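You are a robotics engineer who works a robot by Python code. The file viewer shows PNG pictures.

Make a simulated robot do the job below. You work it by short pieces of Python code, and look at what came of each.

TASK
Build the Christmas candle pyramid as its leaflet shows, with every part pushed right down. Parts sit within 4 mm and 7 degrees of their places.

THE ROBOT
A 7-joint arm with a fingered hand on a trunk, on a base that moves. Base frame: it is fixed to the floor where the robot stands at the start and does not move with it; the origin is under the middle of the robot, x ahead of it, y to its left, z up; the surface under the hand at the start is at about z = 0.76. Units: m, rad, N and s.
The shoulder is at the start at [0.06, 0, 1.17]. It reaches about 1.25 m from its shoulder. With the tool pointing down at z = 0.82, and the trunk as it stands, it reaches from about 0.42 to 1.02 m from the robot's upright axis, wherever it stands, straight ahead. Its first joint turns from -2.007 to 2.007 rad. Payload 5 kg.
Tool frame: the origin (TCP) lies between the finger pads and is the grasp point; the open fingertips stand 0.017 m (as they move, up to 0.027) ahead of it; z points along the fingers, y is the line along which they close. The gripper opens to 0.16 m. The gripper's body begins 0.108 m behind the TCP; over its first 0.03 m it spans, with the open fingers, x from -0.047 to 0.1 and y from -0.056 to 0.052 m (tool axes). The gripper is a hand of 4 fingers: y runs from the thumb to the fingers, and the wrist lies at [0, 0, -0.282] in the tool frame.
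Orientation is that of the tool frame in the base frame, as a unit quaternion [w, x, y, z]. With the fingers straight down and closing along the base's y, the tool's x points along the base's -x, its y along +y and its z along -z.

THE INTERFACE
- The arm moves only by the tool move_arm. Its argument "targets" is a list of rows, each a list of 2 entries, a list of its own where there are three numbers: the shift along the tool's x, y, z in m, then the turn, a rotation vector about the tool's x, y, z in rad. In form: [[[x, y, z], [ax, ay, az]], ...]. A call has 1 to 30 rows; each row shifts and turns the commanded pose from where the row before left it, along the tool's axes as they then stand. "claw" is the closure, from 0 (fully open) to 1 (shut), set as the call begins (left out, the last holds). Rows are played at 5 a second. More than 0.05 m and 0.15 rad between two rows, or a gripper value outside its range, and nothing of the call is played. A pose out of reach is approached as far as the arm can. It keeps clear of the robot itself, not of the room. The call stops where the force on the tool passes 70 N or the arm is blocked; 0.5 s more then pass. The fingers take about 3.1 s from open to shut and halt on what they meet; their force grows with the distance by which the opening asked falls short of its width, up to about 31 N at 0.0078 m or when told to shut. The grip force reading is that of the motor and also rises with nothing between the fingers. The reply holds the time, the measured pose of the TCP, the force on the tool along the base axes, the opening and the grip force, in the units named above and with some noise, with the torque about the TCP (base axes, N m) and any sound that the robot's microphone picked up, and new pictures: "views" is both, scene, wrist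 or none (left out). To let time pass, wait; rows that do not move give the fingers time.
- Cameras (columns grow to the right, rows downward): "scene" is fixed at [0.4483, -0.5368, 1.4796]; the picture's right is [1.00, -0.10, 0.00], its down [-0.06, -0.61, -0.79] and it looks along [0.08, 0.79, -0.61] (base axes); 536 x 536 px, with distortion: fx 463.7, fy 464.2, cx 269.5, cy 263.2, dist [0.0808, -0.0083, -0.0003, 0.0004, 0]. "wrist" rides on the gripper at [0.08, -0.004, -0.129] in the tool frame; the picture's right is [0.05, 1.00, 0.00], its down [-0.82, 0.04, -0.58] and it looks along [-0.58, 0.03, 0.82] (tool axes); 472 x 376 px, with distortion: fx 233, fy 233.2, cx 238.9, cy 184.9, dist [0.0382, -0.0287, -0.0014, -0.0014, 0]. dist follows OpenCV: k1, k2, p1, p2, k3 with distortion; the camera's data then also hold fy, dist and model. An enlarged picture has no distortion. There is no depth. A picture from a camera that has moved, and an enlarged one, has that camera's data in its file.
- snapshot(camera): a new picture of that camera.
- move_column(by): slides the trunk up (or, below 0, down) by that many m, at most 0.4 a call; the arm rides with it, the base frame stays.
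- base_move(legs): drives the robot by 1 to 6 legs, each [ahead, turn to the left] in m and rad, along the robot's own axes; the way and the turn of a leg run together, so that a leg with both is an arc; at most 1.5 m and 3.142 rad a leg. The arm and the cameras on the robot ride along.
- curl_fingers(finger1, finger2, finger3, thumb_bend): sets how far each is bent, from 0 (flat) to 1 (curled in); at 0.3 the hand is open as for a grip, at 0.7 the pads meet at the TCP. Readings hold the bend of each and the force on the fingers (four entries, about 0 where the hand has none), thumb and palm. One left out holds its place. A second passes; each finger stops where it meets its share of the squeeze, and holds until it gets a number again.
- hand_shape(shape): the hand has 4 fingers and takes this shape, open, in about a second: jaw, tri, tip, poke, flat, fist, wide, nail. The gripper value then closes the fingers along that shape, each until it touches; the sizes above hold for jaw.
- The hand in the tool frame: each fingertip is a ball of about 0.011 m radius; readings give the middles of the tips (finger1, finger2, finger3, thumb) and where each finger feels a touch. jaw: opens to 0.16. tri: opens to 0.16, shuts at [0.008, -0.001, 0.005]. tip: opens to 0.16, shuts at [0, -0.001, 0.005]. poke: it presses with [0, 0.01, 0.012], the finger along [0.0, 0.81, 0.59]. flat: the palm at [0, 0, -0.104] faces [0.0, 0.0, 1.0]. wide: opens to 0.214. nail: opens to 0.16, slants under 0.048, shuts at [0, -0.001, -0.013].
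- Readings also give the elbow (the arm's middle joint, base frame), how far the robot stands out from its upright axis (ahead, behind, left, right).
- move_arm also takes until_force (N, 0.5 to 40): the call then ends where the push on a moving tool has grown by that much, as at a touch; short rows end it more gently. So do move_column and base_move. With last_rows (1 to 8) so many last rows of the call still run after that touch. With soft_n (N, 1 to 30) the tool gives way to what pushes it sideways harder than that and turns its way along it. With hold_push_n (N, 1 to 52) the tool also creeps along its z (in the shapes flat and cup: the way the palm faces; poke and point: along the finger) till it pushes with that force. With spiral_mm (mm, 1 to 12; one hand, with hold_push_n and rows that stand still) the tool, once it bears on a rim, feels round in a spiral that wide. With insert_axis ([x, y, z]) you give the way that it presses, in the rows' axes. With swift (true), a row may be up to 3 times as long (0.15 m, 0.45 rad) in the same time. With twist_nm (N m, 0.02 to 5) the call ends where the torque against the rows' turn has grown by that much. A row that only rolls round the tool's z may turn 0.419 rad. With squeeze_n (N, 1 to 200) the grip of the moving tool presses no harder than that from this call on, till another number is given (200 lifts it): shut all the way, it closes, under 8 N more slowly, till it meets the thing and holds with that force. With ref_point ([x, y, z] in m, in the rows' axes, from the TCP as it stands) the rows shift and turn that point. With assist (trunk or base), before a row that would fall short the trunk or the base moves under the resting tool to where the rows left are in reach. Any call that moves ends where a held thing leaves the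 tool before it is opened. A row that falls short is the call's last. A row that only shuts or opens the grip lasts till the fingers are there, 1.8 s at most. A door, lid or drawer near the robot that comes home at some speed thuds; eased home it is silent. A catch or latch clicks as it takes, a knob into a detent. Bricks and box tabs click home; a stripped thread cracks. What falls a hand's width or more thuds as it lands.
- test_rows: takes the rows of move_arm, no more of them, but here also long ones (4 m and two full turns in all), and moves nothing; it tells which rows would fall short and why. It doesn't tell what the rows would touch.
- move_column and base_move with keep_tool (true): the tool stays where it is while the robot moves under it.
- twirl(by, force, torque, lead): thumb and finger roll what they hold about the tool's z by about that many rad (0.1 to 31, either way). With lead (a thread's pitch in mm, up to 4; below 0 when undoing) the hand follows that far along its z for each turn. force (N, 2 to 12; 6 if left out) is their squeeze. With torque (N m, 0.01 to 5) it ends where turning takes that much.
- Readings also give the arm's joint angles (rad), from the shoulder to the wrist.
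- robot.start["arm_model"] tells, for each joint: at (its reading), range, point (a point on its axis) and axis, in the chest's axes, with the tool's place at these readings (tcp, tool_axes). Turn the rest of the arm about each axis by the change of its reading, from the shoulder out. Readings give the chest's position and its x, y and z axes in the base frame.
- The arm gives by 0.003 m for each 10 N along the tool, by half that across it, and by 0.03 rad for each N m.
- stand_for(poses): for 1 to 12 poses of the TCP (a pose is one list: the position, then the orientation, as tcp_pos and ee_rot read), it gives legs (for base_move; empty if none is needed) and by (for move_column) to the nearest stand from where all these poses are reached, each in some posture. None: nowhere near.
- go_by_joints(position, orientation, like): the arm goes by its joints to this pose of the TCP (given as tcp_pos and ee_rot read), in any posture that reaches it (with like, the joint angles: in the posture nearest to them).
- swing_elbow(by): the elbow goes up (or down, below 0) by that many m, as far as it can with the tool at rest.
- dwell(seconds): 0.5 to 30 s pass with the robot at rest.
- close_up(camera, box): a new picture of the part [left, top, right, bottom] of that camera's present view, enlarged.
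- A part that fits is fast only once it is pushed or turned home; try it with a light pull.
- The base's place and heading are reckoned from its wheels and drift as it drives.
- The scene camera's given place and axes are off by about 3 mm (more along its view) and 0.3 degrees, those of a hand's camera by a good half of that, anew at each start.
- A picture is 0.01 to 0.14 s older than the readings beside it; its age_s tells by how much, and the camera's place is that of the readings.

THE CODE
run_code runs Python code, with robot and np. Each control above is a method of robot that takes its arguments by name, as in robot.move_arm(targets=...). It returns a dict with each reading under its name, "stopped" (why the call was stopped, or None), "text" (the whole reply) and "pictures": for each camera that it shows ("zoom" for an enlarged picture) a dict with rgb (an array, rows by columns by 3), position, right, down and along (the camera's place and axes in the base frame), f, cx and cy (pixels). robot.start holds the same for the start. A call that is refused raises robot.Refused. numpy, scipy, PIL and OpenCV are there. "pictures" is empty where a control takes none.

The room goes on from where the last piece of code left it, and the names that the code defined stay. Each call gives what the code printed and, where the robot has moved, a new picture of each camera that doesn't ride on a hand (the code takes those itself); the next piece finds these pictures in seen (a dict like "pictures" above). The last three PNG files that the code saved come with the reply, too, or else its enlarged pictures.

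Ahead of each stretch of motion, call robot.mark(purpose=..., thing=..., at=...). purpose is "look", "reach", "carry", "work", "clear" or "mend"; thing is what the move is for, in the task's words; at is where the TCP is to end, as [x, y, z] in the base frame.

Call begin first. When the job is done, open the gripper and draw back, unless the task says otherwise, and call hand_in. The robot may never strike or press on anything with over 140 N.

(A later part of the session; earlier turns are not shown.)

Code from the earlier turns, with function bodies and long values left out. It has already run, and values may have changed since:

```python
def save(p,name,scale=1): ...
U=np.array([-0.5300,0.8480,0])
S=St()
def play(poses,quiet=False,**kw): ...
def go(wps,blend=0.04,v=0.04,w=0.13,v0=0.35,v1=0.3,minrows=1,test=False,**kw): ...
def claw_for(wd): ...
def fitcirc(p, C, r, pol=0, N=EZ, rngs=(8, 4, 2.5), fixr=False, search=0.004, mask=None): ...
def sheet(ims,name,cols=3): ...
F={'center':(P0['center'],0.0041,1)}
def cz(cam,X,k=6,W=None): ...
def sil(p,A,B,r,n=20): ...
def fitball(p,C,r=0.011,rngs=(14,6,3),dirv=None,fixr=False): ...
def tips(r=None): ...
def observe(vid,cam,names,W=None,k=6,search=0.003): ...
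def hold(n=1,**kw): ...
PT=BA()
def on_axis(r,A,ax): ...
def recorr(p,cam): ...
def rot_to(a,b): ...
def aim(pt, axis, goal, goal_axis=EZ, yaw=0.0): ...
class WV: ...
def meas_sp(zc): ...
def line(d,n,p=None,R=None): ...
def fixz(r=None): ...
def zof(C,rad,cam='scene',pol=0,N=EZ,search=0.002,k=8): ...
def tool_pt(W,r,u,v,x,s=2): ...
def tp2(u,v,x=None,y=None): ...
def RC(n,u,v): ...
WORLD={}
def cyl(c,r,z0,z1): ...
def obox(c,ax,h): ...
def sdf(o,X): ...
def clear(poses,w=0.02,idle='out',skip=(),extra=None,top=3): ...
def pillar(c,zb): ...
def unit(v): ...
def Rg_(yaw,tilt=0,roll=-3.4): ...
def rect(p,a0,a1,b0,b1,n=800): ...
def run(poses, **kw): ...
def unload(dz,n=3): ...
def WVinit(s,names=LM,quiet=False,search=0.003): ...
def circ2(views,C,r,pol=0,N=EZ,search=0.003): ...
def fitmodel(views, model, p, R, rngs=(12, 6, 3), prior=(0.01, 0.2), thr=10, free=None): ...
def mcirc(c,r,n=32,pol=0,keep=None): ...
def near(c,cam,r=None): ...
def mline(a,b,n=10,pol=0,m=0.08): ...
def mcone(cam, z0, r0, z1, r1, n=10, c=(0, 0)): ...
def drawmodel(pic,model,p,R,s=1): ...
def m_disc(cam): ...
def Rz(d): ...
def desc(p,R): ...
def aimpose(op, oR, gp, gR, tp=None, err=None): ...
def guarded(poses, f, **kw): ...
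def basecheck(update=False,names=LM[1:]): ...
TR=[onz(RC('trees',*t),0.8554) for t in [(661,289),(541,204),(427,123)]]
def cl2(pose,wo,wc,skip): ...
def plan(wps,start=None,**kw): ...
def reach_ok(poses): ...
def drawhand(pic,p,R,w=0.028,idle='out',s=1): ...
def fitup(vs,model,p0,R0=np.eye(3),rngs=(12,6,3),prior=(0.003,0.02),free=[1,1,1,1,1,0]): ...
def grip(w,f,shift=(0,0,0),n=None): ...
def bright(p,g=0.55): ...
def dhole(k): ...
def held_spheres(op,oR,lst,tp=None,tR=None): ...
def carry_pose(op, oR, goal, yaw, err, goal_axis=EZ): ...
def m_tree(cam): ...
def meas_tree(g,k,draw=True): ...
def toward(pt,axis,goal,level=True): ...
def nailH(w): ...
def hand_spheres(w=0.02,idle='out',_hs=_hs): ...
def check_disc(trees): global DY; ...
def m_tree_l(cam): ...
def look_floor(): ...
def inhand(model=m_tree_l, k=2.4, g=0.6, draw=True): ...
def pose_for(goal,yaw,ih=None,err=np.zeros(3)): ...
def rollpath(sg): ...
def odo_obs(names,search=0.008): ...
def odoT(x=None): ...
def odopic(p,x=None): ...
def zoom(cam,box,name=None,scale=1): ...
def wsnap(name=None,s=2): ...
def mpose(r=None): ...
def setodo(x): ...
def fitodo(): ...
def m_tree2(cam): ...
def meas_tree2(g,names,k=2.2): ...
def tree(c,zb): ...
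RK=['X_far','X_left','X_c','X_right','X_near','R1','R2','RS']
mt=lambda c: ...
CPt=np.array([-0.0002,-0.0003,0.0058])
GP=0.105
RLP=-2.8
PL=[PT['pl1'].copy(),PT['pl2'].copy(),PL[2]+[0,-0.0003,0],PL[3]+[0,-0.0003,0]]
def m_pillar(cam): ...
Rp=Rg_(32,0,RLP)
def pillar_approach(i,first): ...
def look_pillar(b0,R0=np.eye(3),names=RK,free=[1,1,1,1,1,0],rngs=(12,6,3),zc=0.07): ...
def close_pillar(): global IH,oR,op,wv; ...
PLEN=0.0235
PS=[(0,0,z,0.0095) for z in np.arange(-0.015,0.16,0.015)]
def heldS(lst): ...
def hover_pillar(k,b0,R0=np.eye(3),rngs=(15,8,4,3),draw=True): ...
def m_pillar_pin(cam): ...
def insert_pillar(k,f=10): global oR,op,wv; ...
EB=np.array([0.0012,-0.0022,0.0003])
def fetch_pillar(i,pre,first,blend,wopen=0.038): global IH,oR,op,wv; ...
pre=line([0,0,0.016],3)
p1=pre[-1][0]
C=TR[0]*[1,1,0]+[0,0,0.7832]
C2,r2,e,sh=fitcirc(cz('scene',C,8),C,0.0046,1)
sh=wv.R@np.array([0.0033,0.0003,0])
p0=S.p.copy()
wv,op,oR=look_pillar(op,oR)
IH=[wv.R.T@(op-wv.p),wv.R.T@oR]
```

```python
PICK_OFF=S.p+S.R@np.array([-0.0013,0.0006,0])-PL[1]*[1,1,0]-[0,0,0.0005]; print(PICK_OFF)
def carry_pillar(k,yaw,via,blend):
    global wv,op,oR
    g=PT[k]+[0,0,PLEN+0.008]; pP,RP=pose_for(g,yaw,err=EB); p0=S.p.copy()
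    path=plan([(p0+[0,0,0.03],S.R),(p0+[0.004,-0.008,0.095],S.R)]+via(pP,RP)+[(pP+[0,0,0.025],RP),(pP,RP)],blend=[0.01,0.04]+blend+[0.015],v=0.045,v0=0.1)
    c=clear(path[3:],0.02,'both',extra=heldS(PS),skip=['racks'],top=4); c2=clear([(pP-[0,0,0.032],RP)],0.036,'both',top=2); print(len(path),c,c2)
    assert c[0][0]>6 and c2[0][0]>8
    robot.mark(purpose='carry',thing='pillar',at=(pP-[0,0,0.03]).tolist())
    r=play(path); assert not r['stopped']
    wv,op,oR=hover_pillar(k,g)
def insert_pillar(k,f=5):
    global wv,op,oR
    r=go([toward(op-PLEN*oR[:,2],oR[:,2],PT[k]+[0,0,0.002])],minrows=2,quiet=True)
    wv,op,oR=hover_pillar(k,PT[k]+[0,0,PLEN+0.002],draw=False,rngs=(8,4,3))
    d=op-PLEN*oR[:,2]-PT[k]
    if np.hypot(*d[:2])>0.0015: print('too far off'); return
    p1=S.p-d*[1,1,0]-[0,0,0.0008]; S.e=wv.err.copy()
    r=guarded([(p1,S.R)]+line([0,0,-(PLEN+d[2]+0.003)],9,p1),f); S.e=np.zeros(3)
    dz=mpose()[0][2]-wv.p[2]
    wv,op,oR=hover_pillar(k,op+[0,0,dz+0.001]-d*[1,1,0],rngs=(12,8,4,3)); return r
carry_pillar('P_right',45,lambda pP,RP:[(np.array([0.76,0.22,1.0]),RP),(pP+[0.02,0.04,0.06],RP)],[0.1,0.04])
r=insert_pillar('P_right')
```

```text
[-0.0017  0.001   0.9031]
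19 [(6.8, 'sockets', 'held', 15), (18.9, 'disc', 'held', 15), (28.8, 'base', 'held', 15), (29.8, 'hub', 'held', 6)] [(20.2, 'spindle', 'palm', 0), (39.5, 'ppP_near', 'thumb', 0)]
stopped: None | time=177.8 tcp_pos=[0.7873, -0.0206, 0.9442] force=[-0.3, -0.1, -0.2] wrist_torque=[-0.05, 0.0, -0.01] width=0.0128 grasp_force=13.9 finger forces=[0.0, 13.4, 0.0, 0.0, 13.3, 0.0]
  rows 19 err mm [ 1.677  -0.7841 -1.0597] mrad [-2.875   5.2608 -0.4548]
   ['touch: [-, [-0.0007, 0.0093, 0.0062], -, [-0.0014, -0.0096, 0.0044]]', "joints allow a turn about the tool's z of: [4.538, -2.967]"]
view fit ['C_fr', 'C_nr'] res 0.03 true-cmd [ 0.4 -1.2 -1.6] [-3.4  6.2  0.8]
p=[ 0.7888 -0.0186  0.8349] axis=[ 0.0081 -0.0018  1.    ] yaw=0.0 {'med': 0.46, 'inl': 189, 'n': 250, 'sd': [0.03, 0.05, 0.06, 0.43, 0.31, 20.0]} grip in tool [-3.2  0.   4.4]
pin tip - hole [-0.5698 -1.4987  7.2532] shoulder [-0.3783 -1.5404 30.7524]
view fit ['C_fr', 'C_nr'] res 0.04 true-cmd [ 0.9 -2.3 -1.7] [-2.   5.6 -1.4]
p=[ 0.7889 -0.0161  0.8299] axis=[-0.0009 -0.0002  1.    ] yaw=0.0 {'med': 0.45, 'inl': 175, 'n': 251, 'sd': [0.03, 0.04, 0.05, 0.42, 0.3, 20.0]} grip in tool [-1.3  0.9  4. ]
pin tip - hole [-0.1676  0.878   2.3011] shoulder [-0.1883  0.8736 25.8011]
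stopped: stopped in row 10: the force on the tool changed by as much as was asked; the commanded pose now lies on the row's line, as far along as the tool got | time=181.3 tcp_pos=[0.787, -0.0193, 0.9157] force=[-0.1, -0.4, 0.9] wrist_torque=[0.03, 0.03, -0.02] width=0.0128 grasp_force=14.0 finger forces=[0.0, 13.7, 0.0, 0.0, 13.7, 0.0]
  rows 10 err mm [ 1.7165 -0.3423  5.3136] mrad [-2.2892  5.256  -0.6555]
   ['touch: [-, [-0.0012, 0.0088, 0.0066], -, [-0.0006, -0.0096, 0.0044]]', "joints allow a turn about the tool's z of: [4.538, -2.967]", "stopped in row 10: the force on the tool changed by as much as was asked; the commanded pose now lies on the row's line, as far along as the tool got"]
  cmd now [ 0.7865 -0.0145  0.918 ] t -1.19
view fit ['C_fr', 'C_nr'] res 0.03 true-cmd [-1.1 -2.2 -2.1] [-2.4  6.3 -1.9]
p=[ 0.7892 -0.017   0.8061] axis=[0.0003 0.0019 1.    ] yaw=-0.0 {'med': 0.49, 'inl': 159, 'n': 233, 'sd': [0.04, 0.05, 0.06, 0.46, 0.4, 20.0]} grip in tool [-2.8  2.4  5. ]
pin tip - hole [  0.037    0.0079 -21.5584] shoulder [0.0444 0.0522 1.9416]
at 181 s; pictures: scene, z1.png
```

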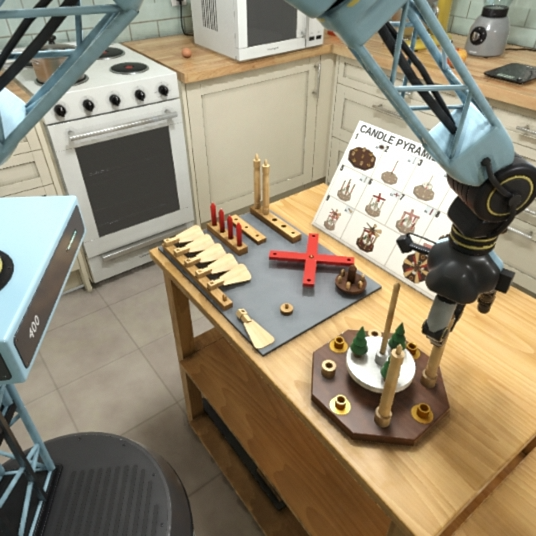

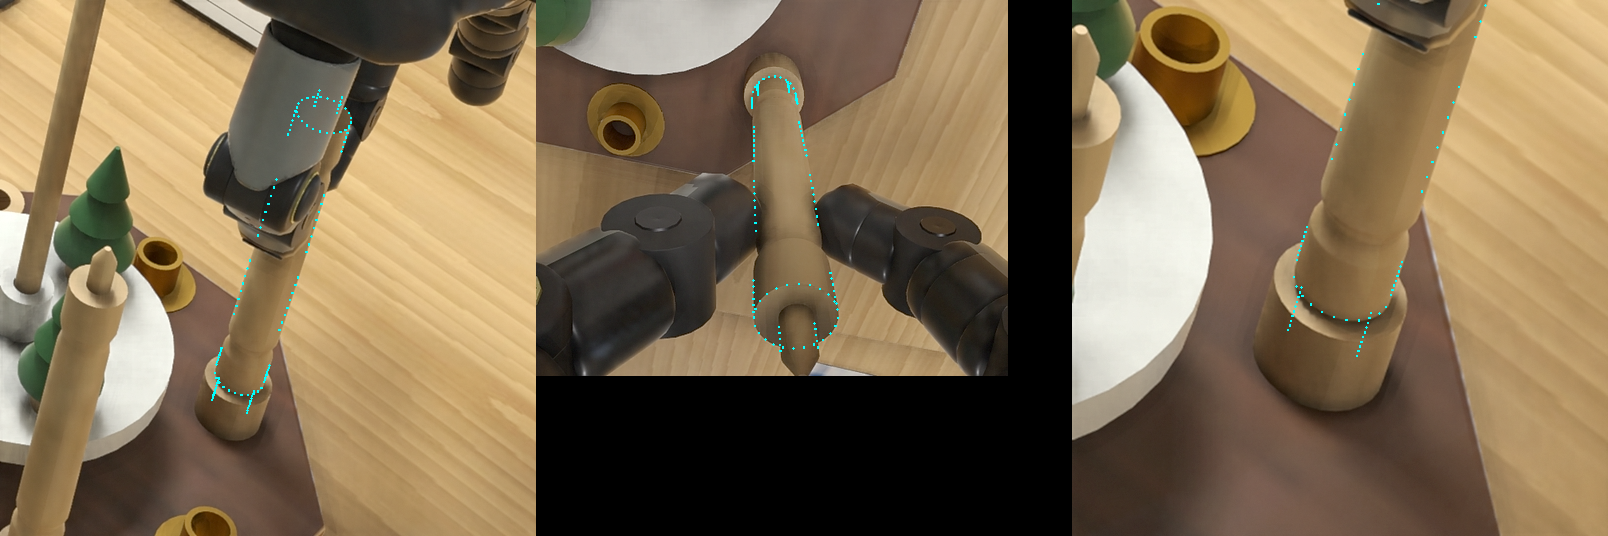

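```python
WORLD['ppP_right']=pillar(PT['P_right'],0.8061)
S.p[2]-=0.0015
def fetch_pillar(i,pre,first,blend,wopen=0.038):
    global wv,op,oR,IH
    pg=PL[i]*[1,1,0]+PICK_OFF
    wps=first+[(pg-0.075*U+[0,0,0.035],Rp),(pg-0.025*U,Rp),(pg,Rp)]
    path=plan(wps,start=pre[-1],blend=blend+[0.05,0.012],v0=0.3,v=0.045,v1=0.2)
    c=clear(path,wopen,'out',top=4); print(len(path),c); assert c[0][0]>4
    robot.mark(purpose='clear',thing='pillar',at=pre[-1][0].tolist())
    r=play(pre,claw=claw_for(wopen),quiet=True)
    robot.mark(purpose='reach',thing='pillar',at=pg.tolist())
    r=play(path); assert not r['stopped']
    wv,op,oR=look_pillar(PL[i]*[1,1,0]+[0,0,0.7935])
    d=(op+GP*oR[:,2]-wv.p-wv.R@(CPt+[0.0009,0,0]))*[1,1,0]; print('off',1000*d); assert np.linalg.norm(d)<0.005
    r=grip(0.004,14,0.4*d if np.linalg.norm(d)>0.0015 else np.zeros(3),n=6)
    wv,op,oR=look_pillar(op,oR); IH=[wv.R.T@(op-wv.p),wv.R.T@oR]
    WORLD.pop(f'pillar{i}')
    t=r['touch']; assert t[1] is not None and t[3] is not None and abs(t[1][0]+t[3][0])<0.0035,'grip off centre'
    return r
def insert_pillar(k,f=5):
    global wv,op,oR
    r=go([toward(op-PLEN*oR[:,2],oR[:,2],PT[k]+[0,0,0.002])],minrows=2,quiet=True)
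    wv,op,oR=hover_pillar(k,PT[k]+[0,0,PLEN+0.002],draw=False,rngs=(8,4,3))
    d=op-PLEN*oR[:,2]-PT[k]
    if np.hypot(*d[:2])>0.0015: print('too far off'); return
    p1=S.p-d*[1,1,0]-[0,0,0.0008]; z0=S.p[2]; oz=op[2]
    r=guarded([(p1,S.R)]+line([0,0,-(PLEN+d[2]+0.003)],9,p1),f)
    dz=mpose()[0][2]-wv.p[2]
    wv,op,oR=hover_pillar(k,op+[0,0,dz+0.001]-d*[1,1,0],rngs=(12,8,4,3))
    if r['stopped']: S.p[2]=0.5*(S.p[2]+z0+op[2]-oz-0.0005)
    return r
pre=[(S.p,S.R)]*2; p1=S.p.copy()
r=fetch_pillar(2,pre,[(p1+[0,0,0.085],S.R),(np.array([0.775,0.15,1.02]),S.R),(np.array([0.64,0.39,0.98]),Rp)],[0.012,0.06,0.08])
carry_pillar('P_far',15,lambda pP,RP:[(np.array([0.65,0.33,1.0]),RP),(pP+[0.0,0.04,0.06],RP)],[0.1,0.04])
r=insert_pillar('P_far')
```

```text
19 [(6.3, 'pillar2', 'f2tip', 18), (7.4, 'ppP_right', 'f2tip', 0), (26.2, 'pillar3', 'f2tip', 18), (32.8, 'spindle', 'thumb', 3)]
stopped: None | time=187.3 tcp_pos=[0.5476, 0.5781, 0.9028] force=[-0.4, 0.0, -0.2] wrist_torque=[0.0, -0.04, 0.0] width=0.0379 grasp_force=0.2 finger forces=[0.0, 0.0, 0.0, 0.0, 0.0, 0.1]
  rows 19 err mm [ 1.9465 -1.566   0.2685] mrad [ 0.3065  1.9454 -2.5483]
   ["joints allow a turn about the tool's z of: [3.316, -4.014]"]
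view fit ['X_far', 'X_left', 'X_c', 'X_right', 'X_near', 'R1', 'R2'] res 0.33 true-cmd [ 1.8 -2.1  1.2] [ 0.9  2.3 -3.2]
p=[0.5455 0.5821 0.7936] axis=[0.001  0.0015 1.    ] yaw=0.0 {'med': 0.33, 'inl': 158, 'n': 173, 'sd': [0.06, 0.14, 0.08, 1.13, 0.51, 20.0]} grip in tool [1.3 0.2 5.8]
off [0.1161 0.7363 0.    ]
stopped: None | time=189.2 tcp_pos=[0.5478, 0.5785, 0.903] force=[-0.3, -0.5, 0.0] wrist_torque=[0.0, 0.06, 0.0] width=0.0145 grasp_force=14.4 finger forces=[0.0, 12.2, 0.0, 0.0, 12.3, 0.1]
  rows 1 err mm [ 2.1447 -1.1651  0.4685] mrad [ 0.3065  1.9454 -2.5483]
   ['mean force: [-0.02, 0.02, -0.27]', 'touch: [-, [0.0007, 0.0099, 0.0051], -, [0.0008, -0.009, 0.0042]]', "joints allow a turn about the tool's z of: [3.316, -4.014]"]
view fit ['X_far', 'X_c', 'X_right', 'X_near', 'R1', 'R2'] res 0.26 true-cmd [ 1.8 -1.7  1.3] [ 0.7  1.4 -2.9]
p=[0.5454 0.5818 0.7943] axis=[0.015  0.0141 0.9998] yaw=-0.0 {'med': 0.29, 'inl': 148, 'n': 167, 'sd': [0.06, 0.15, 0.05, 1.13, 0.53, 20.0]} grip in tool [1.1 1.7 5.3]
17 [(6.8, 'sockets', 'held', 13), (22.4, 'disc', 'held', 13), (28.8, 'base', 'held', 13), (43.4, 'hub', 'held', 7)] [(28.4, 'spindle', 'palm', 0), (48.5, 'ptree1', 'thumb', 0)]
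stopped: None | time=193.1 tcp_pos=[0.7168, 0.084, 0.9454] force=[0.6, 0.2, -0.8] wrist_torque=[-0.02, -0.04, -0.03] width=0.014 grasp_force=14.4 finger forces=[0.1, 12.2, 0.0, 0.0, 12.1, 0.0]
  rows 17 err mm [ 1.8029 -1.4622  0.5525] mrad [-5.6293  1.1958 -7.8204]
   ['touch: [-, [0.0005, 0.0088, 0.0047], -, [0.0015, -0.0091, 0.004]]', "joints allow a turn about the tool's z of: [4.014, -3.665]"]
view fit ['P_left', 'C_fl', 'C_fr', 'C_nr'] res 0.07 true-cmd [ 1.3 -1.3 -0.4] [-5.4  1.5 -8.3]
p=[0.7177 0.0895 0.8364] axis=[0.0039 0.0049 1.    ] yaw=-0.0 {'med': 0.24, 'inl': 232, 'n': 281, 'sd': [0.02, 0.05, 0.05, 0.44, 0.22, 20.0]} grip in tool [1.4 1.3 3.8]
pin tip - hole [-0.9625  0.3814  8.8127] shoulder [-0.872   0.4969 32.3122]
view fit ['P_left', 'C_fl', 'C_fr', 'C_nr'] res 0.1 true-cmd [ 0.  -1.9 -0.5] [-3.   4.5  1. ]
p=[0.7177 0.0889 0.829 ] axis=[ 0.0018 -0.0031  1.    ] yaw=0.0 {'med': 0.29, 'inl': 235, 'n': 285, 'sd': [0.02, 0.05, 0.04, 0.43, 0.24, 20.0]} grip in tool [1.4 1.9 4.3]
pin tip - hole [-0.8819 -0.0268  1.4287] shoulder [-0.8407 -0.1005 24.9285]
stopped: stopped in row 10: the force on the tool changed by as much as was asked; the commanded pose now lies on the row's line, as far along as the tool got | time=196.7 tcp_pos=[0.7193, 0.0836, 0.914] force=[-0.6, 0.3, -1.1] wrist_torque=[-0.05, -0.01, -0.01] width=0.0142 grasp_force=13.5 finger forces=[0.0, 12.1, 0.1, 0.1, 12.0, 0.1]
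  rows 10 err mm [ 2.9693 -0.8466  4.7043] mrad [-0.835   4.8971  0.9239]
   ['touch: [-, [0.0009, 0.0089, 0.0052], -, [0.0016, -0.0089, 0.0046]]', "joints allow a turn about the tool's z of: [4.014, -3.665]", "stopped in row 10: the force on the tool changed by as much as was asked; the commanded pose now lies on the row's line, as far along as the tool got"]
  cmd now [0.717  0.0886 0.9146] t -0.52
view fit ['P_left', 'C_fl', 'C_nr'] res 0.04 true-cmd [ 1.3 -0.6  0.5] [-0.8  5.8  0.8]
p=[0.7186 0.0892 0.8062] axis=[0.006  0.0101 0.9999] yaw=-0.0 {'med': 0.41, 'inl': 181, 'n': 251, 'sd': [0.03, 0.06, 0.06, 0.55, 0.33, 20.0]} grip in tool [1.9 1.1 4. ]
pin tip - hole [ -0.1695  -0.0498 -21.4067] shoulder [-0.0286  0.1886  2.0917]
at 197 s; pictures: scene, z1.png
```

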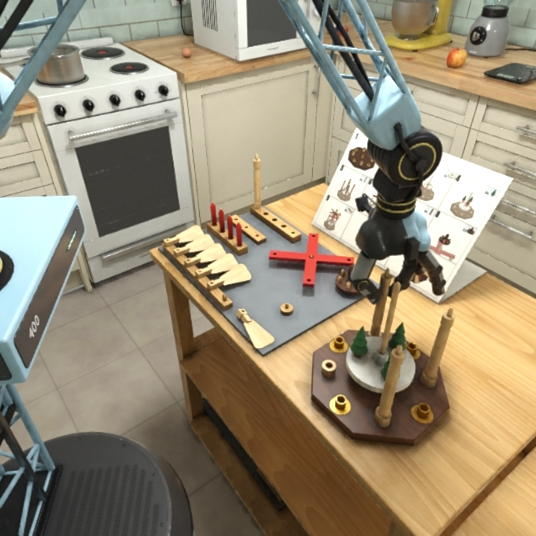

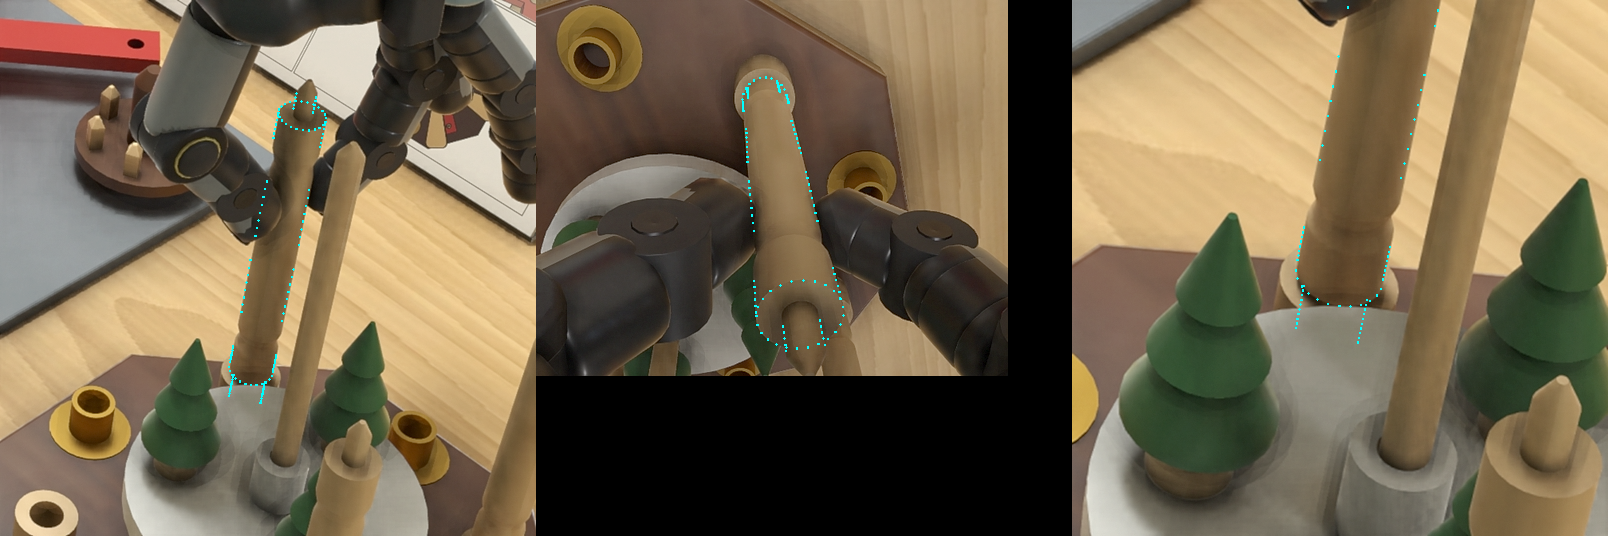

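```python
WORLD['ppP_far']=pillar(PT['P_far'],0.8061)
PICK_OFF=PICK_OFF+Rp@np.array([0.0005,0.0005,0])
pre=[(S.p,S.R)]*2; p1=S.p.copy(); xh=unit(S.R[:,0]*[1,1,0])
r=fetch_pillar(3,pre,[(p1+0.05*xh+[0,0,0.01],S.R),(np.array([0.65,0.35,0.94]),Rp)],[0.02,0.08])
carry_pillar('P_left',78,lambda pP,RP:[(np.array([0.55,0.30,0.99]),Rg_(60,0,RLP)),(pP+[-0.035,0.03,0.05],RP)],[0.1,0.04])
r=insert_pillar('P_left')
```

```text
15 [(6.8, 'pillar3', 'f2tip', 14), (12.7, 'ppP_far', 'f2tip', 0), (47.5, 'spindle', 'palm', 0), (58.3, 'leaflet', 'idle', 11)]
stopped: None | time=202.0 tcp_pos=[0.5286, 0.6125, 0.9021] force=[-0.4, -0.4, -0.9] wrist_torque=[0.03, 0.04, 0.04] width=0.0382 grasp_force=0.0 finger forces=[0.1, 0.1, 0.0, 0.1, 0.0, 0.0]
  rows 15 err mm [ 3.7834 -1.9958 -0.4559] mrad [-2.4988  1.0983  1.8499]
   ["joints allow a turn about the tool's z of: [3.316, -4.014]"]
view fit ['X_far', 'X_left', 'X_c', 'X_right', 'X_near', 'R2'] res 0.3 true-cmd [ 4.3 -1.6 -0.8] [-1.1  0.   2. ]
p=[0.5244 0.6163 0.7936] axis=[ 0.0015 -0.0005  1.    ] yaw=0.0 {'med': 0.33, 'inl': 178, 'n': 206, 'sd': [0.04, 0.07, 0.08, 0.65, 0.44, 20.0]} grip in tool [ 1.6 -2.6  3.7]
off [-2.4716 -0.4862  0.    ]
stopped: None | time=204.6 tcp_pos=[0.5276, 0.6135, 0.903] force=[-0.2, 0.0, 0.4] wrist_torque=[-0.02, 0.0, -0.01] width=0.0151 grasp_force=14.2 finger forces=[0.0, 11.7, 0.0, 0.0, 11.7, 0.0]
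  rows 6 err mm [ 3.7675 -0.8059  0.4441] mrad [-0.7484  0.1332  1.8736]
   ['mean force: [0.11, -0.21, -0.08]', 'touch: [-, [0.0004, 0.0087, 0.0051], -, [-0.0002, -0.009, 0.0032]]', "joints allow a turn about the tool's z of: [3.316, -4.014]"]
view fit ['X_far', 'X_c', 'X_right', 'X_near', 'R1', 'R2', 'RS'] res 0.24 true-cmd [ 3.7 -0.9  0.6] [ 0.1 -1.2  0.9]
p=[0.5249 0.6167 0.7945] axis=[0.0141 0.0089 0.9999] yaw=-0.0 {'med': 0.2, 'inl': 177, 'n': 199, 'sd': [0.04, 0.07, 0.05, 0.57, 0.38, 20.0]} grip in tool [0.5 0.8 4.3]
19 [(6.9, 'sockets', 'held', 15), (22.1, 'disc', 'held', 15), (28.1, 'ptree1', 'held', 15), (28.9, 'base', 'held', 15)] [(34.3, 'spindle', 'palm', 0), (38.1, 'ppP_far', 'idle', 0)]
stopped: None | time=209.1 tcp_pos=[0.6127, 0.0154, 0.9442] force=[0.4, 0.4, -0.3] wrist_torque=[-0.01, -0.01, -0.01] width=0.015 grasp_force=13.9 finger forces=[0.1, 11.6, 0.0, 0.1, 11.6, 0.0]
  rows 19 err mm [ 1.8953 -0.3754  0.2156] mrad [-5.6187  6.3049 -4.2539]
   ['touch: [-, [0.0006, 0.0094, 0.0043], -, [0.0002, -0.0086, 0.0044]]', "joints allow a turn about the tool's z of: [5.411, -2.618]"]
view fit ['C_fl', 'C_fr', 'C_nl'] res 0.04 true-cmd [ 0.4  0.3 -0.3] [-5.1  8.3 -3.2]
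p=[0.6134 0.0196 0.8359] axis=[ 0.0028 -0.0002  1.    ] yaw=0.0 {'med': 0.6, 'inl': 154, 'n': 234, 'sd': [0.03, 0.05, 0.07, 0.45, 0.49, 20.0]} grip in tool [-1.5 -0.   3.4]
pin tip - hole [0.6252 1.2154 8.2229] shoulder [ 0.6914  1.2097 31.7228]
view fit ['C_fl', 'C_fr', 'C_nl'] res 0.02 true-cmd [ 1.6 -0.  -0.1] [-5.9  9.5 -3.4]
p=[0.6122 0.0181 0.8301] axis=[ 0.0024 -0.0004  1.    ] yaw=0.0 {'med': 0.58, 'inl': 159, 'n': 232, 'sd': [0.03, 0.06, 0.08, 0.49, 0.46, 20.0]} grip in tool [-0.1 -0.3  3.2]
pin tip - hole [-0.573  -0.2745  2.4281] shoulder [-0.5166 -0.2837 25.9281]
stopped: stopped in row 10: the force on the tool changed by as much as was asked; the commanded pose now lies on the row's line, as far along as the tool got | time=212.3 tcp_pos=[0.6117, 0.0134, 0.9137] force=[0.8, -0.6, 0.5] wrist_torque=[0.0, -0.03, -0.02] width=0.0153 grasp_force=14.0 finger forces=[0.1, 13.2, 0.1, 0.0, 13.3, 0.0]
  rows 10 err mm [ 1.3281 -1.4711  5.6704] mrad [-5.5742  7.1322 -4.3288]
   ['touch: [-, [-0.0001, 0.009, 0.0053], -, [-0.0002, -0.0086, 0.0035]]', "joints allow a turn about the tool's z of: [5.411, -2.618]", "stopped in row 10: the force on the tool changed by as much as was asked; the commanded pose now lies on the row's line, as far along as the tool got"]
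  cmd now [0.6114 0.0185 0.9143] t -0.76
view fit ['C_fl', 'C_fr', 'C_nl'] res 0.03 true-cmd [ 0.4 -2.6  0.3] [-6.2  7.6 -3.9]
p=[0.6128 0.0179 0.8069] axis=[0.0046 0.0016 1.    ] yaw=-0.0 {'med': 0.47, 'inl': 141, 'n': 216, 'sd': [0.02, 0.05, 0.07, 0.42, 0.51, 20.0]} grip in tool [-1.1  2.3  2.8]
pin tip - hole [ -0.0056  -0.5468 -20.7752] shoulder [ 0.1029 -0.5093  2.7246]
at 212 s; pictures: scene, z1.png
```

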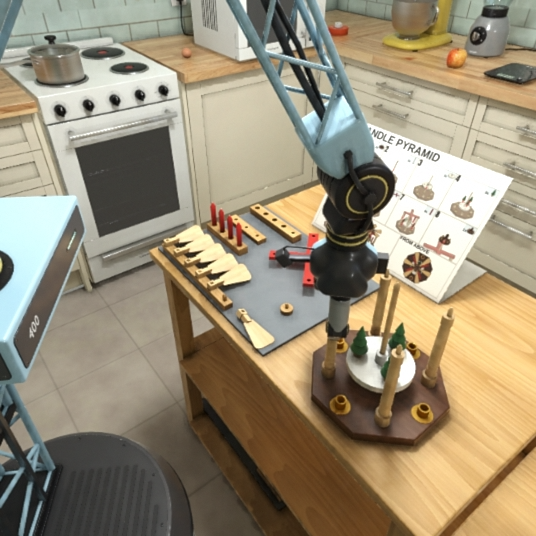

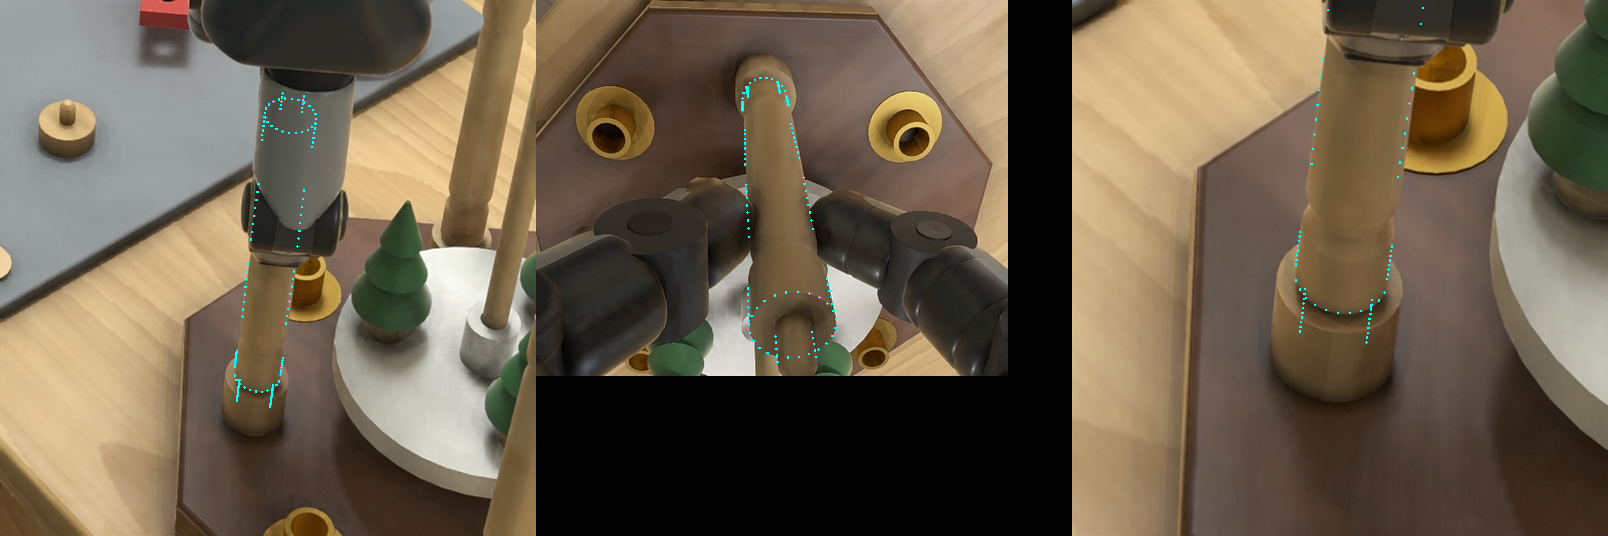

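```python
WORLD['ppP_left']=pillar(PT['P_left'],0.8061)
XC=np.mean([F[n][0] for n in ['X_far','X_near','X_left','X_right']],0); dv=F['X_far'][0]-F['X_near'][0]; dv2=F['X_left'][0]-F['X_right'][0]
XY=0.5*(np.degrees(np.arctan2(dv[1],dv[0]))+np.degrees(np.arctan2(dv2[1],dv2[0]))-90); print(XC,F['X_c'][0],XY,np.linalg.norm(dv),np.linalg.norm(dv2))
def m_cross(cam):  # origin: middle of the top face
    o=[mcirc([0,0,0],0.0057,20)]; hw,L=0.0125,0.102
    for a in (0,90,180,270):
        Q=Rz(a); o.append(mcirc(Q@[0.09,0,0],0.00455,20))
        for A,B,n in [([0.02,hw,0],[L,hw,0],[0,1,0]),([0.02,-hw,0],[L,-hw,0],[0,-1,0]),([L,-hw,0],[L,hw,0],[1,0,0])]:
            A,B=Q@A,Q@B; facing=np.dot(cam-(A+B)/2,Q@n)>0; dz=np.array([0,0,-0.012])
            o.append(mline(A,B,10))
            if facing and abs(np.dot(unit(cam-(A+B)/2),Q@n))>0.2: o.append(mline(A+dz,B+dz,10))
    return o
pz=cz('scene',XC,4.5); a,b,q=fitmodel([pz],m_cross,XC,Rz(XY),rngs=(5,3),prior=(0.001,0.05),free=[1,1,0,1,1,1]); print(desc(a,b),q); drawmodel(pz,m_cross,a,b,1.5).save('z1.png')
Rc=Rg_(XY-45,0,-1.9); CPx=np.array([0.0007,-0.0005,0.0055]); EX=np.array([0.002,-0.0014,0.0003])
pg=XC-[0,0,0.0058]-Rc@CPx-EX
pre=[(S.p,S.R)]*2; p1=S.p.copy(); xh=unit(S.R[:,0]*[1,1,0])
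path=plan([(p1+0.05*xh+[0,0,0.01],S.R),(np.array([0.575,0.20,0.92]),Rg_(60,0,-2)),(pg+[0,0,0.06],Rc),(pg+[0,0,0.025],Rc)],start=pre[-1],blend=[0.025,0.08,0.03],v0=0.3,v=0.045)
c=clear(path,0.06,'out',top=4); print(len(path),c,clear(line([0,0,-0.025],5,*path[-1]),0.056,'out',top=3),clear([(pg,Rc)],0.043,'both',skip=['cross'])); assert c[0][0]>5
robot.mark(purpose='clear',thing='pillar',at=p1.tolist())
r=play(pre,claw=claw_for(0.058),quiet=True)
robot.mark(purpose='reach',thing='cross',at=pg.tolist())
r=play(path)
wv=WV(RK); print('cross middle in tool',1000*wv.R.T@(XC-[0,0,0.0058]-wv.p),'yaw',np.degrees(np.arctan2(wv.R[1,1],wv.R[0,1])),XY-45)
```

```text
[0.6368 0.3559 0.8014] [0.6368 0.3559 0.8014] 76.95079887744026 0.17973799843084456 0.1798125850337448
p=[0.6363 0.3565 0.8014] axis=[-0.0005 -0.0004  1.    ] yaw=76.9 {'med': 0.49, 'inl': 110, 'n': 151, 'sd': [0.06, 0.1, 0.4, 0.94, 1.7, 0.76]}
12 [(12.3, 'cross', 'thumbtip', 11), (23.2, 'ppP_left', 'f2tip', 0), (35.1, 'mat', 'thumbtip', 11), (40.4, 'leaflet', 'idle', 11)] [(1.1, 'cross', 'f2tip', 3), (10.2, 'mat', 'thumbtip', 4), (16.4, 'table', 'thumbtip', 4)] [(10.4, 'mat', 'thumbtip', 0), (16.6, 'table', 'thumbtip', 0), (27.9, 'leaflet', 'idle', 0)]
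stopped: None | time=217.2 tcp_pos=[0.6384, 0.353, 0.8249] force=[-0.7, -0.3, 0.4] wrist_torque=[0.05, -0.01, 0.01] width=0.0589 grasp_force=0.1 finger forces=[0.1, 0.0, 0.1, 0.0, 0.1, 0.0]
  rows 12 err mm [ 2.4446 -0.1639 -0.2789] mrad [-5.0298  5.2697 -1.7458]
   ["joints allow a turn about the tool's z of: [3.84, -3.84]"]
view fit ['X_far', 'X_left', 'X_c', 'X_right'] res 0.05 true-cmd [ 2.5 -0.1 -1.3] [-4.3  6.2 -1.1]
cross middle in tool [-0.1324 -2.1948 28.9005] yaw 31.890916210721706 31.950798877440263
at 217 s; pictures: scene, z1.png
```

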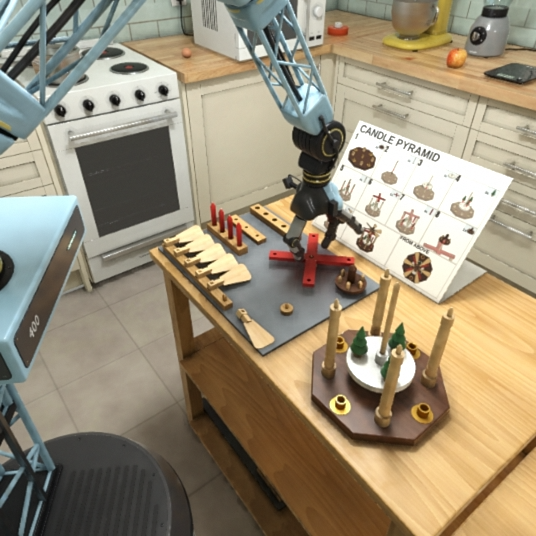

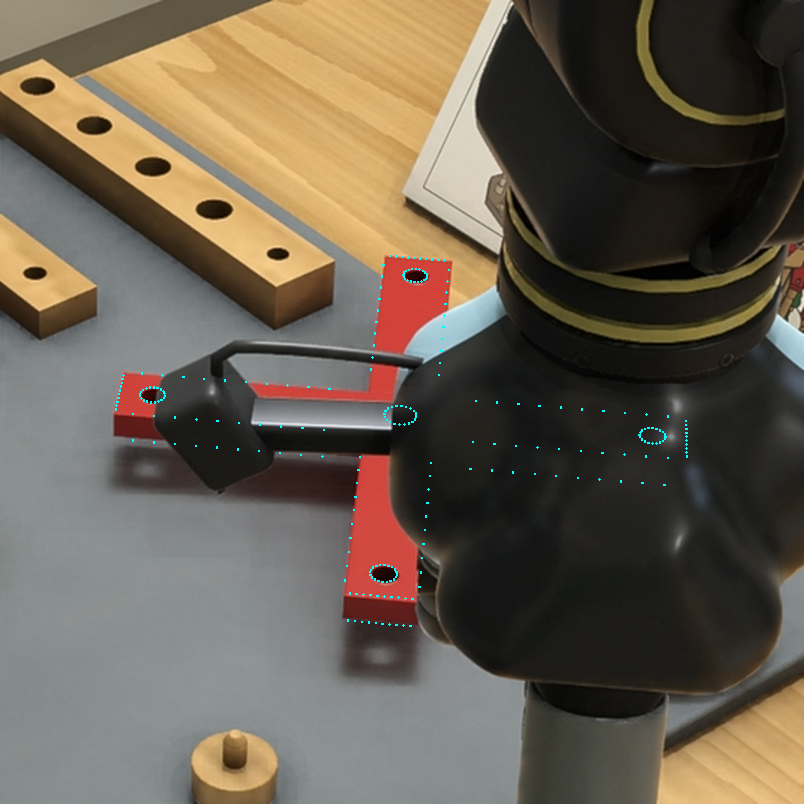

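```python
import inspect
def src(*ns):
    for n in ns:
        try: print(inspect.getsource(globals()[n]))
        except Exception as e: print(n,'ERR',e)
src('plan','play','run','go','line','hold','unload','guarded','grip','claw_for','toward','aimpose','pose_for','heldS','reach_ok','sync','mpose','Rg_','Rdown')
```

```text
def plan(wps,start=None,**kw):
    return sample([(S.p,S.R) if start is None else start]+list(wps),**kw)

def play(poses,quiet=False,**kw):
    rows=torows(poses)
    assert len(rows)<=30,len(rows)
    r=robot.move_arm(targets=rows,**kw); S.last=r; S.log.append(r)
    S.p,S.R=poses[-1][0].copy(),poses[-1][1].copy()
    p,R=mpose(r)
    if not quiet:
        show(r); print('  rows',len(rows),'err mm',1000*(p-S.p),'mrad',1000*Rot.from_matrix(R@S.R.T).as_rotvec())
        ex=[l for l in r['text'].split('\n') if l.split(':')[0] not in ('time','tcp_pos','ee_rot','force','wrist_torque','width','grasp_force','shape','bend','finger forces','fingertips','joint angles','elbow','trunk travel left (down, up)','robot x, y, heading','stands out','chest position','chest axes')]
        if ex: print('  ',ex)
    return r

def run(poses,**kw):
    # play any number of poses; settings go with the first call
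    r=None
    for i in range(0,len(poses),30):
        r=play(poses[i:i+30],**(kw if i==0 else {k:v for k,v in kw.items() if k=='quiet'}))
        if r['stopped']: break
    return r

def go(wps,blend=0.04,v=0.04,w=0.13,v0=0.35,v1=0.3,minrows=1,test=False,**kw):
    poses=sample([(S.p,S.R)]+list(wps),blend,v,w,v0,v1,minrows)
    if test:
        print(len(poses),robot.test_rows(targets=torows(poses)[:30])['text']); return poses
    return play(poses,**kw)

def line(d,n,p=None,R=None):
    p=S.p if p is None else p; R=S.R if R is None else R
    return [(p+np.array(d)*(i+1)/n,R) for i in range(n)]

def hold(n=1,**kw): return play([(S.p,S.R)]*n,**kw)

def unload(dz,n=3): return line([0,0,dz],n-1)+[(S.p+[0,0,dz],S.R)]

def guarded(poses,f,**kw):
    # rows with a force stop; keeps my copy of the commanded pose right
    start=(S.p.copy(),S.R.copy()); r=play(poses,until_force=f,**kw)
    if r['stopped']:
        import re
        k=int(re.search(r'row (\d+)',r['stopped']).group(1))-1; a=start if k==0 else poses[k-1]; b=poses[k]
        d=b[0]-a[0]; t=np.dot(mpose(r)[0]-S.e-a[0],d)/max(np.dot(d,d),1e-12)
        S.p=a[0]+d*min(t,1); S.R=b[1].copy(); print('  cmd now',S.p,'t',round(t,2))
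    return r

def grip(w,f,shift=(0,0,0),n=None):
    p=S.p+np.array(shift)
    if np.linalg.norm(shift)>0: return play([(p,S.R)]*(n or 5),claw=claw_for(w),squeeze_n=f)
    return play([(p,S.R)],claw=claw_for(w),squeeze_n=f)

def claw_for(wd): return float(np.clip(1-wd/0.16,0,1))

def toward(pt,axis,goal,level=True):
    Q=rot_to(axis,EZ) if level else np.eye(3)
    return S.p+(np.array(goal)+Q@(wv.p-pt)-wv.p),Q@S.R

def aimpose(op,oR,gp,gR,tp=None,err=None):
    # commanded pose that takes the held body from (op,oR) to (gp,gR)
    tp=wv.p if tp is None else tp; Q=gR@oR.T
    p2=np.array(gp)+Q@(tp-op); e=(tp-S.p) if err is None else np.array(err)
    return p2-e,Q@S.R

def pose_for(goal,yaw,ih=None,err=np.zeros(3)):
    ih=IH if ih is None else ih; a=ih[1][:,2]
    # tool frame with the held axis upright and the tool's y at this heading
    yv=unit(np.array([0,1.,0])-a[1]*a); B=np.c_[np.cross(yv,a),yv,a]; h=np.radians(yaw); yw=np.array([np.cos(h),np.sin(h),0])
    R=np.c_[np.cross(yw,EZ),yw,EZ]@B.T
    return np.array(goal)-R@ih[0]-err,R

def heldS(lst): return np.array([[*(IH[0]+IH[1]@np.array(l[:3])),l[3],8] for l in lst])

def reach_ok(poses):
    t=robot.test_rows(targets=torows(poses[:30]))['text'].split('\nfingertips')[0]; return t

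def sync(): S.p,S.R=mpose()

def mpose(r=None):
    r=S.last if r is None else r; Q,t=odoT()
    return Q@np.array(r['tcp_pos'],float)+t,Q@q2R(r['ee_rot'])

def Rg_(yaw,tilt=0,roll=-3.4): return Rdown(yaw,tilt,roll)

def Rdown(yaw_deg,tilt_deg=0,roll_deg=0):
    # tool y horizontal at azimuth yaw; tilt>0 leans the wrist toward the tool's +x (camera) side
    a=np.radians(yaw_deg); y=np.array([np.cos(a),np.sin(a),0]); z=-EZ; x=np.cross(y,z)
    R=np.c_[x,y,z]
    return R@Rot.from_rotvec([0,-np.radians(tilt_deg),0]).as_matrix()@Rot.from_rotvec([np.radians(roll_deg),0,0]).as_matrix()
at 217 s; pictures: none, as the robot has not moved
```

```python
W=wsnap('w.png',2)
print(S.p,pg,XC,XY, S.last['width'], S.last['fingertips'] if 'fingertips' in S.last else None)
sc=cz('scene',XC,3); save(sc,'s.png',1)
sf=robot.snapshot(camera='scene')['pictures']['scene']; save(sf,'sf.png',2)
print(list(WORLD.keys()))
print(S.last['text'])
```

```text
[0.6354 0.3569 0.8258] [0.6354 0.3569 0.8008] [0.6368 0.3559 0.8014] 76.95079887744026 0.0589 [[0.0294, 0.1247, -0.0151], [0.0001, 0.0387, 0.0058], [-0.0302, 0.1238, -0.0147], [-0.0002, -0.0419, 0.0038]]
['table', 'mat', 'leaflet', 'base', 'sockets', 'spindle', 'candle0', 'candle1', 'candle2', 'candle3', 'racks', 'cross', 'hub', 'disc', 'blade0', 'blade1', 'blade2', 'blade3', 'blade4', 'loose', 'ptree1', 'ptree2', 'ptree0', 'ppP_near', 'ppP_right', 'ppP_far', 'ppP_left']
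time: 217.2
tcp_pos: [0.6384, 0.353, 0.8249]
ee_rot: [0.007, 0.488, 0.873, 0.011]
force: [-0.7, -0.3, 0.4]
wrist_torque: [0.05, -0.01, 0.01]
width: 0.0589
grasp_force: 0.1
shape: tip
bend: [0.02, 0.56, 0.02, 0.55]
finger forces: [0.1, 0.0, 0.1, 0.0, 0.1, 0.0]
fingertips: [[0.0294, 0.1247, -0.0151], [0.0001, 0.0387, 0.0058], [-0.0302, 0.1238, -0.0147], [-0.0002, -0.0419, 0.0038]]
joint angles: [-0.56, 0.817, -0.007, 1.775, 0.007, 0.524, -0.009]
elbow: [0.3959, 0.2042, 1.4755]
joints allow a turn about the tool's z of: [3.84, -3.84]
trunk travel left (down, up): [-0.522, 0.468]
robot x, y, heading: [0.001, -0.0032, -0.008]
stands out: [0.776, 0.31, 0.465, 0.35]
chest position: [-0.0007, -0.0003, 1.1672]
chest axes: [[1.0, -0.0054, 0.0], [0.0054, 1.0, -0.0002], [0.0, 0.0002, 1.0]]
at 217 s; pictures: w.png, s.png, sf.png
```

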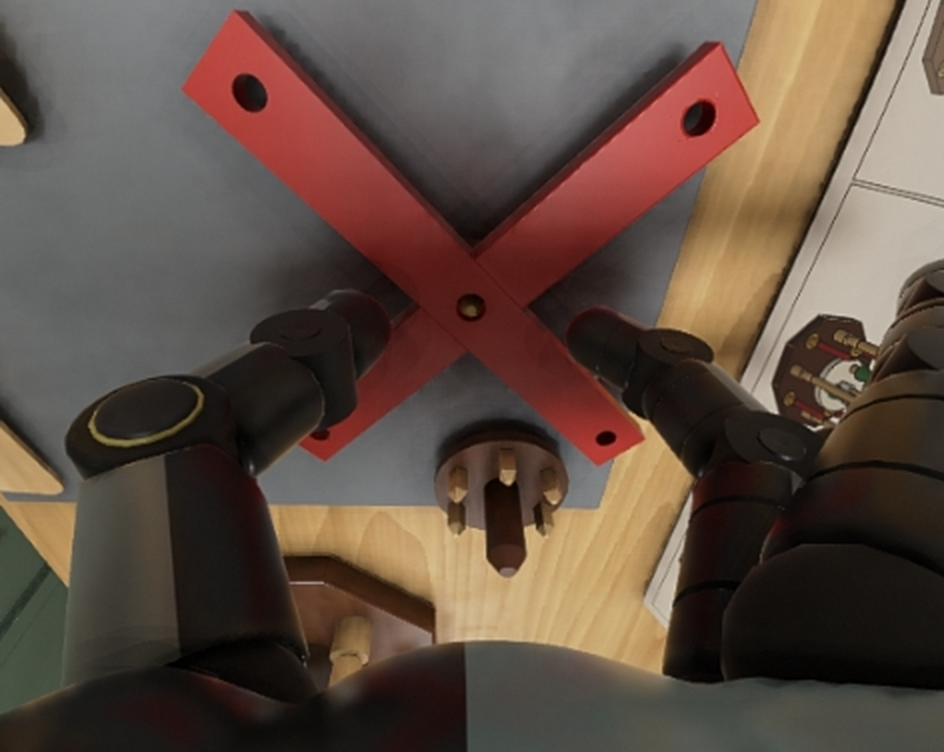

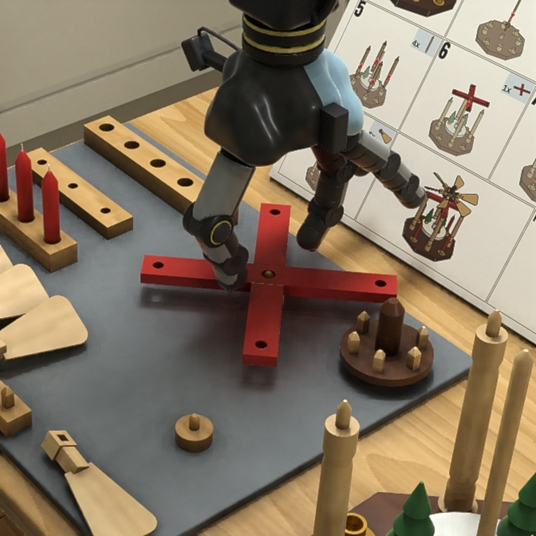

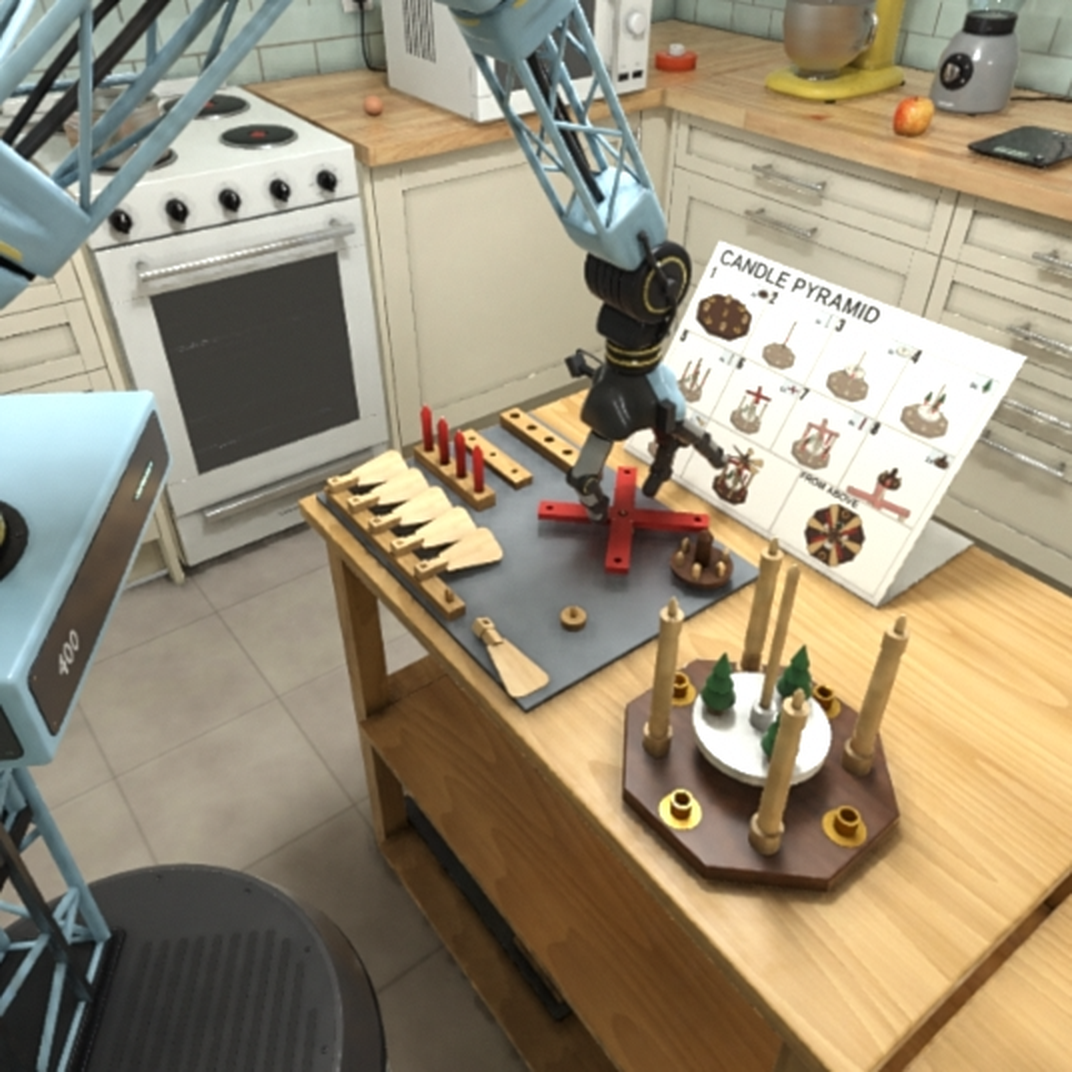

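```python
pg2=S.p+np.array([0,0,-0.0235])+S.R@np.array([-0.0005,-0.0010,0])
robot.mark(purpose='reach',thing='cross',at=pg2.tolist())
r=guarded(line(pg2-S.p,4),4,claw=claw_for(0.063))
wv=WV(RK); wsnap('w.png',2)
vs=[cz('scene',XC,4),wv.z(XC,1.6)]
op,oR,inf=fitmodel(vs,m_cross,XC,Rz(XY),rngs=(8,4,2)); print(op,desc(oR) if 'desc' in globals() else '',inf)
print('in tool',1000*wv.R.T@(op-[0,0,0.006]-wv.p), r['fingertips'])
sheet([drawmodel(v,m_cross,op,oR) for v in vs],'o.png',2)
```

```text
stopped: None | time=218.6 tcp_pos=[0.6381, 0.3518, 0.8002] force=[0.7, -1.1, 0.1] wrist_torque=[-0.02, 0.03, 0.01] width=0.063 grasp_force=0.1 finger forces=[0.1, 0.0, 0.0, 0.0, 0.1, 0.1]
  rows 4 err mm [ 2.7335 -0.4121 -1.4458] mrad [-4.3068  2.5115  2.7076]
   ["joints allow a turn about the tool's z of: [3.84, -3.84]"]
view fit ['X_far', 'X_left', 'X_c', 'X_right', 'X_near'] res 0.15 true-cmd [ 2.6 -0.4 -1.2] [-2.1  2.7  1.9]
Traceback (most recent call last):
  File "code110", line 6, in <module>
    op,oR,inf=fitmodel(vs,m_cross,XC,Rz(XY),rngs=(8,4,2)); print(op,desc(oR) if 'desc' in globals() else '',inf)
                                                                    ~~~~^^^^
TypeError: desc() missing 1 required positional argument: 'R'
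at 219 s; pictures: scene, w.png
```

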